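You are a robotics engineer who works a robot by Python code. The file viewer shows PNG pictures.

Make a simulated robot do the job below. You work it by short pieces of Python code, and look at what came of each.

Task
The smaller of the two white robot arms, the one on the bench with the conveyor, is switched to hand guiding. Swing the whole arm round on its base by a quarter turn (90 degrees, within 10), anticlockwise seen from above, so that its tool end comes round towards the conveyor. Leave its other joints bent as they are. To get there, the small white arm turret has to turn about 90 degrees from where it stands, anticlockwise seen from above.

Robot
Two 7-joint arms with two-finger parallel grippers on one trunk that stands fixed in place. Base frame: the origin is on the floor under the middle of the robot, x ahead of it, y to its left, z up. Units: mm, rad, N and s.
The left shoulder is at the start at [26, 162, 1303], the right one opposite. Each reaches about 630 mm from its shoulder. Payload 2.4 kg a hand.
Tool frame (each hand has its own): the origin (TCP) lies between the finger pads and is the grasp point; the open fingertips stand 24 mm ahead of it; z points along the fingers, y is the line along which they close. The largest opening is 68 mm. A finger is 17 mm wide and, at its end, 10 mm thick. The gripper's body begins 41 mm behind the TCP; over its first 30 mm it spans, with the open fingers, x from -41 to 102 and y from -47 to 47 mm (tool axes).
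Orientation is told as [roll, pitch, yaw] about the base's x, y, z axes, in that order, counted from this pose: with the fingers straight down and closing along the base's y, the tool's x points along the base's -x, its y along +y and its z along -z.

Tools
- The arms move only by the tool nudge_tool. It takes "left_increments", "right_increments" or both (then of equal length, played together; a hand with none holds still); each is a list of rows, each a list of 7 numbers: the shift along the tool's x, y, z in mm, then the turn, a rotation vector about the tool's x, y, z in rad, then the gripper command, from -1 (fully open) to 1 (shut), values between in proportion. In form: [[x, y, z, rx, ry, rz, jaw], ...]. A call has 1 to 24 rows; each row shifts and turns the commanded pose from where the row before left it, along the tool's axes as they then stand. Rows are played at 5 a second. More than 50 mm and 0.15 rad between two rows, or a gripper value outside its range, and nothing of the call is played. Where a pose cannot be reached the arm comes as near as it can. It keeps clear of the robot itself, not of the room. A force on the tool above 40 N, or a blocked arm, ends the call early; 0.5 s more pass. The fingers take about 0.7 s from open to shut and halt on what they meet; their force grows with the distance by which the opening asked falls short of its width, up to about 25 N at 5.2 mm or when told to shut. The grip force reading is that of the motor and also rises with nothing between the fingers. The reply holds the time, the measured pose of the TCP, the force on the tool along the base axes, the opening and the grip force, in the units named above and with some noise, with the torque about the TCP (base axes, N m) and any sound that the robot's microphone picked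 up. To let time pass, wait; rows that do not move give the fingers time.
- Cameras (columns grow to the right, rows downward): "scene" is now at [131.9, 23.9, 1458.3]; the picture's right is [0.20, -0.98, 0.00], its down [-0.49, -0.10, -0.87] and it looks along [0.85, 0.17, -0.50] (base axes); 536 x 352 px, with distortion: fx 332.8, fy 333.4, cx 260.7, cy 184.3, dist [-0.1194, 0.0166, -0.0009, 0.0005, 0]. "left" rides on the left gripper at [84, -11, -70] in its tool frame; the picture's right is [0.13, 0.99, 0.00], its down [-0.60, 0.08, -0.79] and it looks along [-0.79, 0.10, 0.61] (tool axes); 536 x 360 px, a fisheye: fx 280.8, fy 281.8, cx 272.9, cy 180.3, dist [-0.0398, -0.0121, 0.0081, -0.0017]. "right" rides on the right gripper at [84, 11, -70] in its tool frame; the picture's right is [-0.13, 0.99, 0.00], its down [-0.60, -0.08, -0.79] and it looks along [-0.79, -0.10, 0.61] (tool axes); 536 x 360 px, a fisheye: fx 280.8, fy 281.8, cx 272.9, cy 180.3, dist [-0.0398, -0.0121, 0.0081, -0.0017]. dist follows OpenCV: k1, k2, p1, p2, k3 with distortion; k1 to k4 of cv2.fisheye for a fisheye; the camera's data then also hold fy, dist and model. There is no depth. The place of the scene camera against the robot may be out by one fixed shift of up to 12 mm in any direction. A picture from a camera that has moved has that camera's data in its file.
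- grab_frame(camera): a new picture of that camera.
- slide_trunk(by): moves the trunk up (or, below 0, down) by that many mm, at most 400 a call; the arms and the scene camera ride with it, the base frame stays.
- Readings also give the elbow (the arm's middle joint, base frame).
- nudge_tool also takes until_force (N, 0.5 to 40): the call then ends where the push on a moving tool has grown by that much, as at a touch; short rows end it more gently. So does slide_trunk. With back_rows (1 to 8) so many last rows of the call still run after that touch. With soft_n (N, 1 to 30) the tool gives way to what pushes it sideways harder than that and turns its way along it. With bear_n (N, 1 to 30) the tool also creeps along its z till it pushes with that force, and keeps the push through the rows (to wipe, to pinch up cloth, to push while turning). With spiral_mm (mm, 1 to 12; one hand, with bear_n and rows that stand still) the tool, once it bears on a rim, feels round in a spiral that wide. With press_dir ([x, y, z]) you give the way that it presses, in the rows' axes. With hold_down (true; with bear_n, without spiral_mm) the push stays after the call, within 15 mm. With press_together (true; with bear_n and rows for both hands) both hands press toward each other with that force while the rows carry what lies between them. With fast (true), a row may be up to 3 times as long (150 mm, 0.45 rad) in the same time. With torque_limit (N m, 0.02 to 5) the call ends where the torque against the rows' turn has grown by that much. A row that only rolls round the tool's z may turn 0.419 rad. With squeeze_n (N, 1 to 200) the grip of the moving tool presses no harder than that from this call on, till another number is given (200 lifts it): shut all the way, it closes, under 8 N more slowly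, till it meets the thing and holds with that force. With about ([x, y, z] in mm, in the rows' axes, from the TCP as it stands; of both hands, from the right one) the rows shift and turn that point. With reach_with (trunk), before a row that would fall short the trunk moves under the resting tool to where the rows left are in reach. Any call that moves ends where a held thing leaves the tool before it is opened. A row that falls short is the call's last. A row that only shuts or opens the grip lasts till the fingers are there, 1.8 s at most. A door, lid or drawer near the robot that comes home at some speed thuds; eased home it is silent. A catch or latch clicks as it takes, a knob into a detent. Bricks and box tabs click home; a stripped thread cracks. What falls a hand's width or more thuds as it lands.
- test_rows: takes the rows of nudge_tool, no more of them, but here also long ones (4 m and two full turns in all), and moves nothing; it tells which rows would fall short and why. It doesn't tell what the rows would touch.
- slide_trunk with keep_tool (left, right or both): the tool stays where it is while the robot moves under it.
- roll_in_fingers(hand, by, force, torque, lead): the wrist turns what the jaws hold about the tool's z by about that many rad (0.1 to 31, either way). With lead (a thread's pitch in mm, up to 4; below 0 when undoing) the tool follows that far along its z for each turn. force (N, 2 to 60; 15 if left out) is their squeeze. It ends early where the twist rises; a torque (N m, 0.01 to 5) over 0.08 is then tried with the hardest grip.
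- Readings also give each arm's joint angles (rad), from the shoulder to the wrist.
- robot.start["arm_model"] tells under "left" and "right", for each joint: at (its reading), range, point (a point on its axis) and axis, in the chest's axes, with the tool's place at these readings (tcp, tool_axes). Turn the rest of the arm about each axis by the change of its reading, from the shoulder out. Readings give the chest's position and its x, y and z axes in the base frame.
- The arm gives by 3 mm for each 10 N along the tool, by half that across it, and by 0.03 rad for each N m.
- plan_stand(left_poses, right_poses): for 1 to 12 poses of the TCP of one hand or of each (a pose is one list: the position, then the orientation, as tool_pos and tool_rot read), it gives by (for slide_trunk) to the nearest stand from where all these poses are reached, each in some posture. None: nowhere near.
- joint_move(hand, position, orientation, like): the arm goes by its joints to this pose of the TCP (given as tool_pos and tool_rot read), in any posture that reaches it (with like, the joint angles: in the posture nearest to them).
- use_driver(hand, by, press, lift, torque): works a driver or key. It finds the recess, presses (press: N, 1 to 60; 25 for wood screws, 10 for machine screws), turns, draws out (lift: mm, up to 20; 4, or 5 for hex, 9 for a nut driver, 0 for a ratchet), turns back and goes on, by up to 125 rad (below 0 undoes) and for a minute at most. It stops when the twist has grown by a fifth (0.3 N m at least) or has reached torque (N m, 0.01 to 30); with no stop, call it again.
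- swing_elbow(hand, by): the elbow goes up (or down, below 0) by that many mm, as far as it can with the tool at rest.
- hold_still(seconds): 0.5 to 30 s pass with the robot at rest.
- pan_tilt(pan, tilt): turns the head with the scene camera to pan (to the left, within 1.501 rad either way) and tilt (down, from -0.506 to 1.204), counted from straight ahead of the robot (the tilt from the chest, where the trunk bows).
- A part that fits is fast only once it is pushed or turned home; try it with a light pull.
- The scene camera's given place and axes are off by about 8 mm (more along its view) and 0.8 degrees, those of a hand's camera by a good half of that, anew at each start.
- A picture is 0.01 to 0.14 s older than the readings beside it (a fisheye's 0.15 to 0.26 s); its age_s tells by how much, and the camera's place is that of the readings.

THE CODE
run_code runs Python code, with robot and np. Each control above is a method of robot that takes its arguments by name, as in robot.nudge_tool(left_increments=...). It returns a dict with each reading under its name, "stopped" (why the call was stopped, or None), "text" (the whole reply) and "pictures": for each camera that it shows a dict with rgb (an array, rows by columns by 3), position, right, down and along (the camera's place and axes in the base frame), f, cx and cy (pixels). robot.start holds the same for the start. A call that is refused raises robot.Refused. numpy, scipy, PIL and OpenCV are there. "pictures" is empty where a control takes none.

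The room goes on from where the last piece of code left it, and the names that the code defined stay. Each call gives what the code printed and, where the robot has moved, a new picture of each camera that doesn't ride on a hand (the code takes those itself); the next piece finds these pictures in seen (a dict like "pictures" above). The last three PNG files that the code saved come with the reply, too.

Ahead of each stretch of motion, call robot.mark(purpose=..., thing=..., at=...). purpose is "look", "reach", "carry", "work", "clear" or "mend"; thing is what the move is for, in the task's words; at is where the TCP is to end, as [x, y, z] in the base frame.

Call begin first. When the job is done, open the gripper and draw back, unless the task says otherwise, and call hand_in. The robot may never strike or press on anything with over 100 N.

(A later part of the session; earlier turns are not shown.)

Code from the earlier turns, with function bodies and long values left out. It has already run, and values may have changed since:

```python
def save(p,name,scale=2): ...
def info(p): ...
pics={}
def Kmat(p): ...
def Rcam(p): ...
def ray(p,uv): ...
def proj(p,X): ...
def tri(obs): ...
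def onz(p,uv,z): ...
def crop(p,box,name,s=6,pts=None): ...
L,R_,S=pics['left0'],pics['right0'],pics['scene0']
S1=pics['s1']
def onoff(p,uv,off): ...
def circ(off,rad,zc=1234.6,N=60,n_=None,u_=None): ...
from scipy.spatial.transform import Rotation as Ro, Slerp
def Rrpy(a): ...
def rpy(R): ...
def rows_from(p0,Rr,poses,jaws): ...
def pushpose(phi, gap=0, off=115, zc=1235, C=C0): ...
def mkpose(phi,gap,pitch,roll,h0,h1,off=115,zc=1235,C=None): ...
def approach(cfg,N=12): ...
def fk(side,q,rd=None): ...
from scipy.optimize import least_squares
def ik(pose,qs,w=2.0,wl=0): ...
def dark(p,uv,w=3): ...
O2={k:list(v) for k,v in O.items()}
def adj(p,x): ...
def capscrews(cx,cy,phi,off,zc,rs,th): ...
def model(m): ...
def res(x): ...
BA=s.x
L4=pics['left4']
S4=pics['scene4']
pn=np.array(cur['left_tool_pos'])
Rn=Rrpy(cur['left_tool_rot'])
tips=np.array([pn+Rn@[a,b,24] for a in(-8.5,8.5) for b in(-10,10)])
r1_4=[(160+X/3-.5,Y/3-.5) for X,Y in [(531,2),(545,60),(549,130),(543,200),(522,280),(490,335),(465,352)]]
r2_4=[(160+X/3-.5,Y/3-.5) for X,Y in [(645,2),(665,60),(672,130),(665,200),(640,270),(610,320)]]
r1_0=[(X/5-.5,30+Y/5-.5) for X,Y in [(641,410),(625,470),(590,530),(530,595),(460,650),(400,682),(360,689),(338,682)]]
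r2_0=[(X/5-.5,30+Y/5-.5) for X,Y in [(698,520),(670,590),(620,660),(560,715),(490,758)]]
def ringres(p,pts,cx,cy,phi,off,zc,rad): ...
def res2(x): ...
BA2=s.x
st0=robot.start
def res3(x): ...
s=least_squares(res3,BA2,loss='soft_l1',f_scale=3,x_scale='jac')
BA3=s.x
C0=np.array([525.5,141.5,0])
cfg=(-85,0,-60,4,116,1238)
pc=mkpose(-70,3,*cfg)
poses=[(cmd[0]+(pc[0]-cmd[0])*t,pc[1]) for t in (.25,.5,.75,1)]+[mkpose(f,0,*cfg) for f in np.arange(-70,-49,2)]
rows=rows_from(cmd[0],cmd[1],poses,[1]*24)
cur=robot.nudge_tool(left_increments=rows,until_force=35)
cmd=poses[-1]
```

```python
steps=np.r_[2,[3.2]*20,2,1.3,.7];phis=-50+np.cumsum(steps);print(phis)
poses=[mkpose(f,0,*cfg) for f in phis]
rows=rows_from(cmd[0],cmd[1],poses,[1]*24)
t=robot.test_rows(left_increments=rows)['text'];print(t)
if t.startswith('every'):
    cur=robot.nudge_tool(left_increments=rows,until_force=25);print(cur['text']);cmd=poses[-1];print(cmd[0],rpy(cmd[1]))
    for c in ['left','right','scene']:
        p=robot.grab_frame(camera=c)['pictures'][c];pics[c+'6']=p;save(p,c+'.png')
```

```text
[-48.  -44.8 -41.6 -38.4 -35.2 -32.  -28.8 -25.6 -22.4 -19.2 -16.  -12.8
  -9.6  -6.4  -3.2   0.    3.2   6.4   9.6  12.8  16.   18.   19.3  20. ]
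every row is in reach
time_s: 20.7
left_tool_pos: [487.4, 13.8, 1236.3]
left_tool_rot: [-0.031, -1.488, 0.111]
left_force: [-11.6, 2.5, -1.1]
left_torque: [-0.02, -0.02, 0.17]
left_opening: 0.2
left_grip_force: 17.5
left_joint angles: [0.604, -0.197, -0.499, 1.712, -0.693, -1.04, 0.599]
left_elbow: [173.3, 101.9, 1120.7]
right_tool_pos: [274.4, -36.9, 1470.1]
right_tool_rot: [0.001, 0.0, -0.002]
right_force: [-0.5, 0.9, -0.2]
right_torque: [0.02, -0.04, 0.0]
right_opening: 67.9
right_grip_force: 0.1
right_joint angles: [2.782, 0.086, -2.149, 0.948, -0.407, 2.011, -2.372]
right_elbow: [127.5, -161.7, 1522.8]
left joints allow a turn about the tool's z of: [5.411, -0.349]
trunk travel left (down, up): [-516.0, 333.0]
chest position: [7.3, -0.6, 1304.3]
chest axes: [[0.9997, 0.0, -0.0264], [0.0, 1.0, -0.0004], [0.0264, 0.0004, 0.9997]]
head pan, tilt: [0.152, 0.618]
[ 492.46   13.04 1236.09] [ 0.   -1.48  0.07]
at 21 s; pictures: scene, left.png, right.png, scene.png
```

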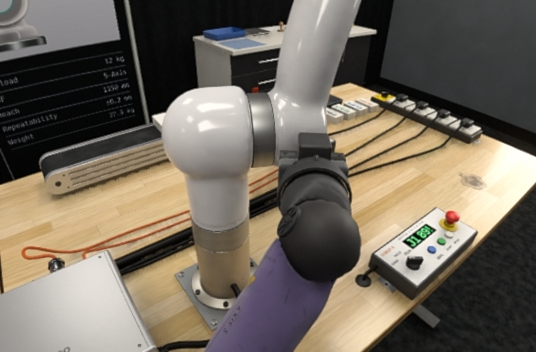

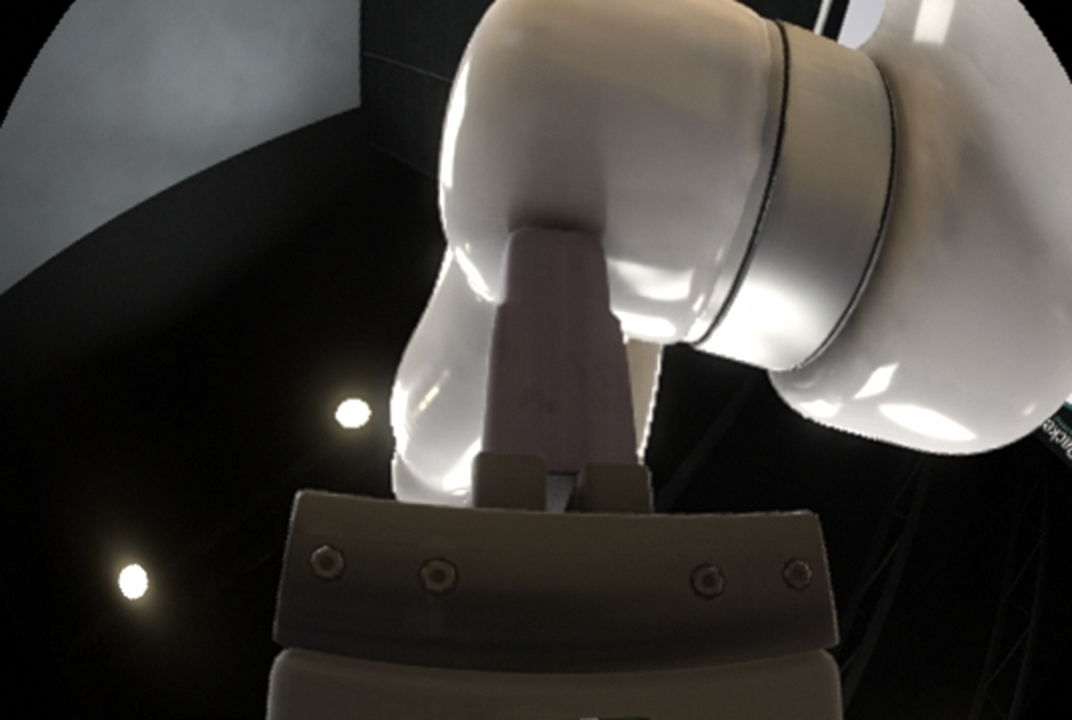

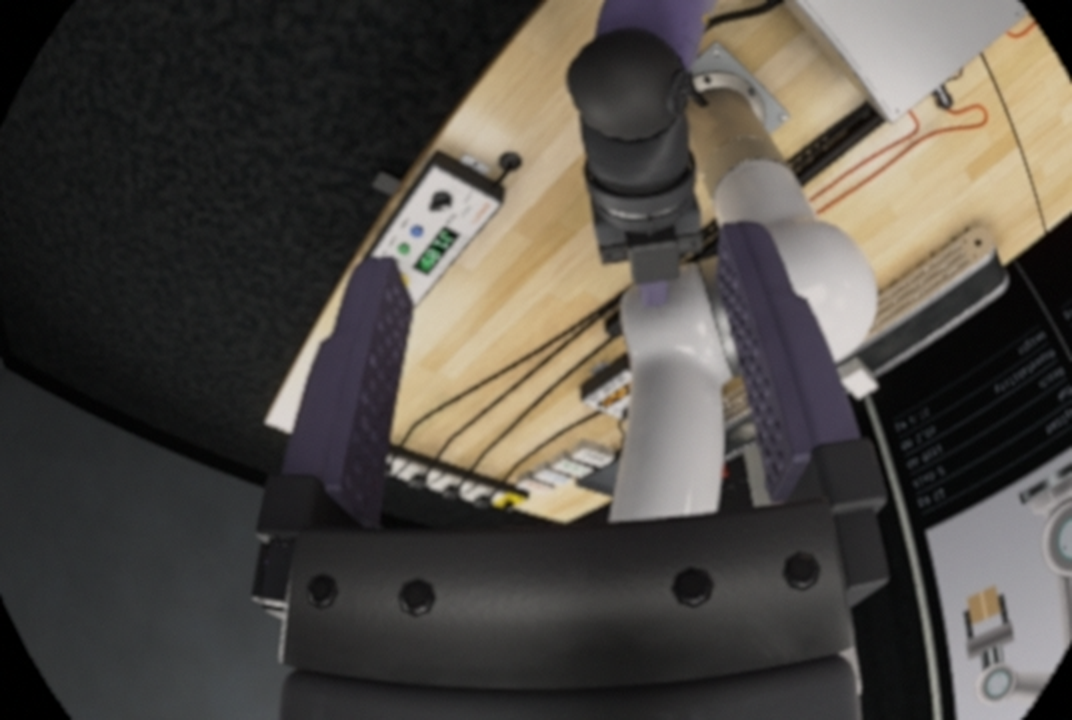

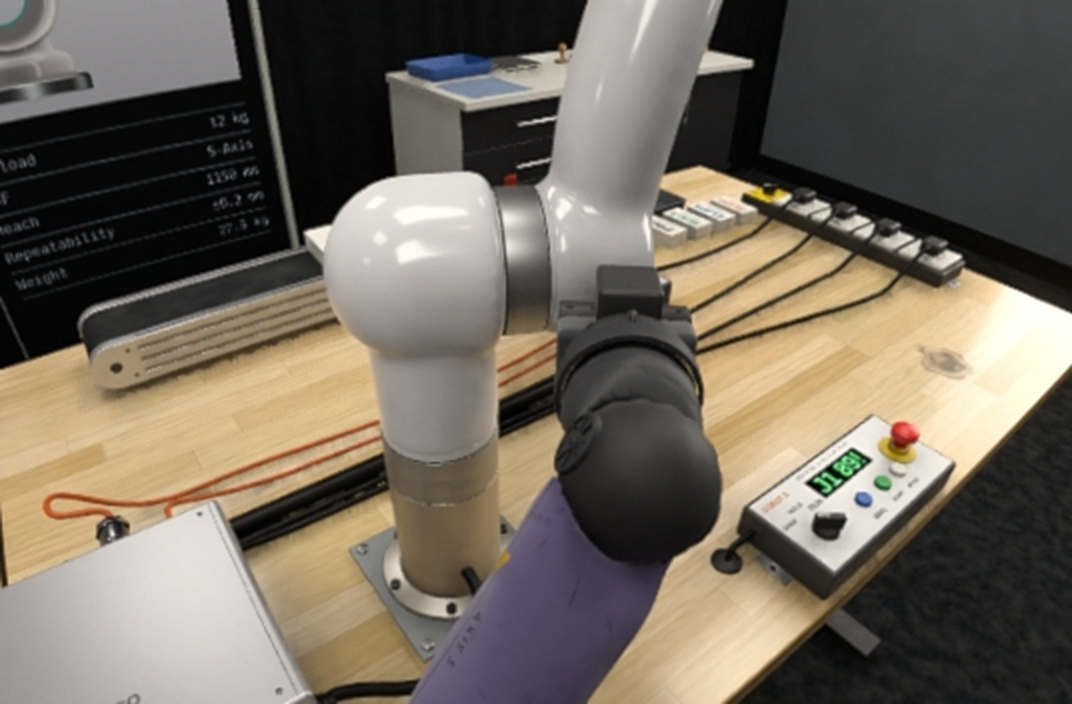

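```python
rows=[[0,0,-10,0,0,0,1],[0,0,-20,0,0,0,1],[0,0,-25,0,0,0,0],[0,0,-25,0,0,0,-1],[0,0,-20,0,0,0,-1],[0,0,-10,0,0,0,-1]]
t=robot.test_rows(left_increments=rows)['text'];print(t)
if t.startswith('every'):
    end=[float(v) for v in cmd[0]-110*cmd[1][:,2]]
    robot.mark(purpose="clear",thing="small white arm turret",at=end)
    cur=robot.nudge_tool(left_increments=rows);print(cur['text'])
    p=robot.grab_frame(camera='scene')['pictures']['scene'];pics['scene7']=p
    a=np.radians(19);uu=np.array([np.cos(a),np.sin(a),0]);nn=np.array([uu[1],-uu[0],0])
    crop(p,(130,40,500,320),'a.png',3,proj(adj(p,BA3[12:18]),np.vstack([circ(76,51,1231,n_=nn,u_=uu),circ(47.6,50,1231,n_=nn,u_=uu)])))
    robot.mark(purpose="look",thing="small white arm's other joints",at=end)
    cur=robot.pan_tilt(pan=0.3,tilt=0.2)
    p=robot.grab_frame(camera='scene')['pictures']['scene'];pics['scene8']=p
    # start-pose landmarks swung by 89 degrees
    Q=Ro.from_euler('z',89,degrees=True).as_matrix();S1a=adj(S1,BA3[12:18])
    lm=[onoff(S1a,(382.5,220.5),o)[0] for o in (110,120,130)]+[onoff(S1a,(338,279),o)[0] for o in (0,20,40)]+[onoff(S1a,(100,131),o)[0] for o in (110,130)]
    lm=(np.array(lm)-C0)@Q.T+C0
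    crop(p,(0,0,536,352),'b.png',2,proj(adj(p,BA3[12:18]),lm))
```

```text
every row is in reach
time_s: 23.1
left_tool_pos: [380.7, 3.6, 1244.3]
left_tool_rot: [0.0, -1.484, 0.072]
left_force: [0.3, 0.5, 0.8]
left_torque: [0.04, -0.02, 0.01]
left_opening: 68.0
left_grip_force: 0.1
left_joint angles: [0.363, -0.168, -0.754, 2.208, -0.838, -1.344, 0.499]
left_elbow: [122.9, 107.2, 1089.1]
right_tool_pos: [275.1, -38.2, 1470.0]
right_tool_rot: [0.002, 0.0, -0.002]
right_force: [0.2, -0.9, -0.4]
right_torque: [0.02, 0.0, 0.0]
right_opening: 67.9
right_grip_force: 0.0
right_joint angles: [2.793, 0.091, -2.145, 0.96, -0.403, 2.009, -2.365]
right_elbow: [125.8, -161.2, 1522.1]
left joints allow a turn about the tool's z of: [5.76, 0.0]
trunk travel left (down, up): [-516.0, 333.0]
chest position: [12.0, -0.7, 1304.1]
chest axes: [[0.9996, 0.0, -0.0293], [0.0, 1.0, 0.0004], [0.0293, -0.0004, 0.9996]]
head pan, tilt: [0.152, 0.618]
at 24 s; pictures: scene, a.png, b.png
```

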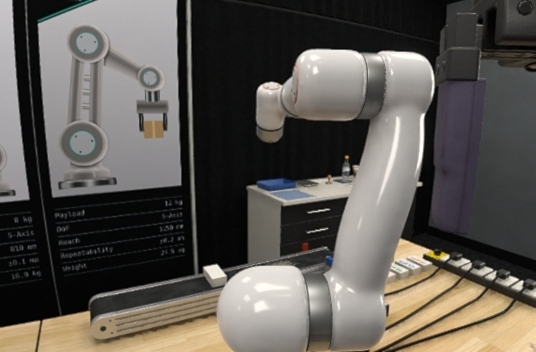

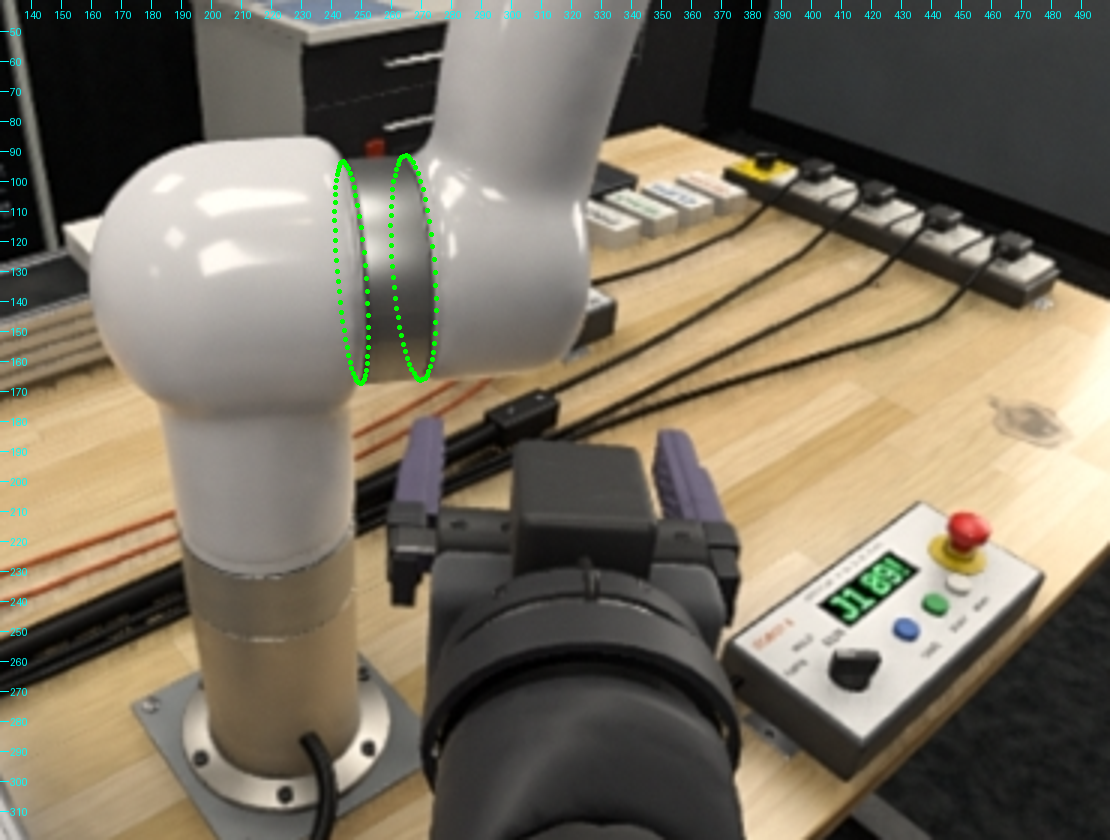

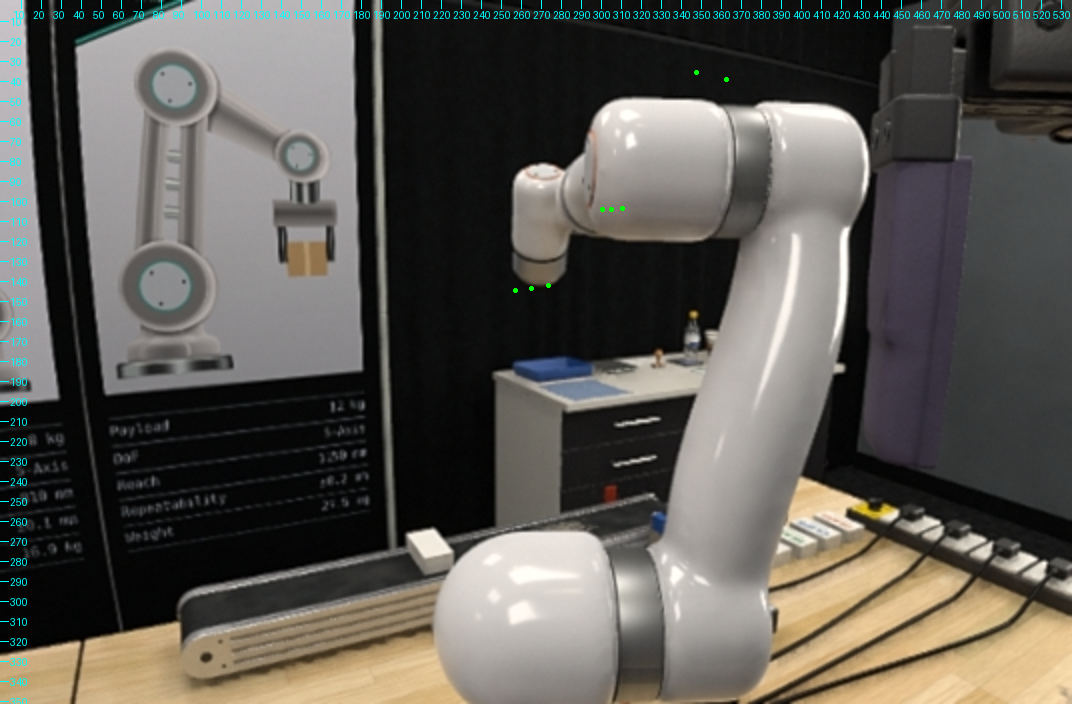

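Request:
hand_in()

```text
Handed in.
```

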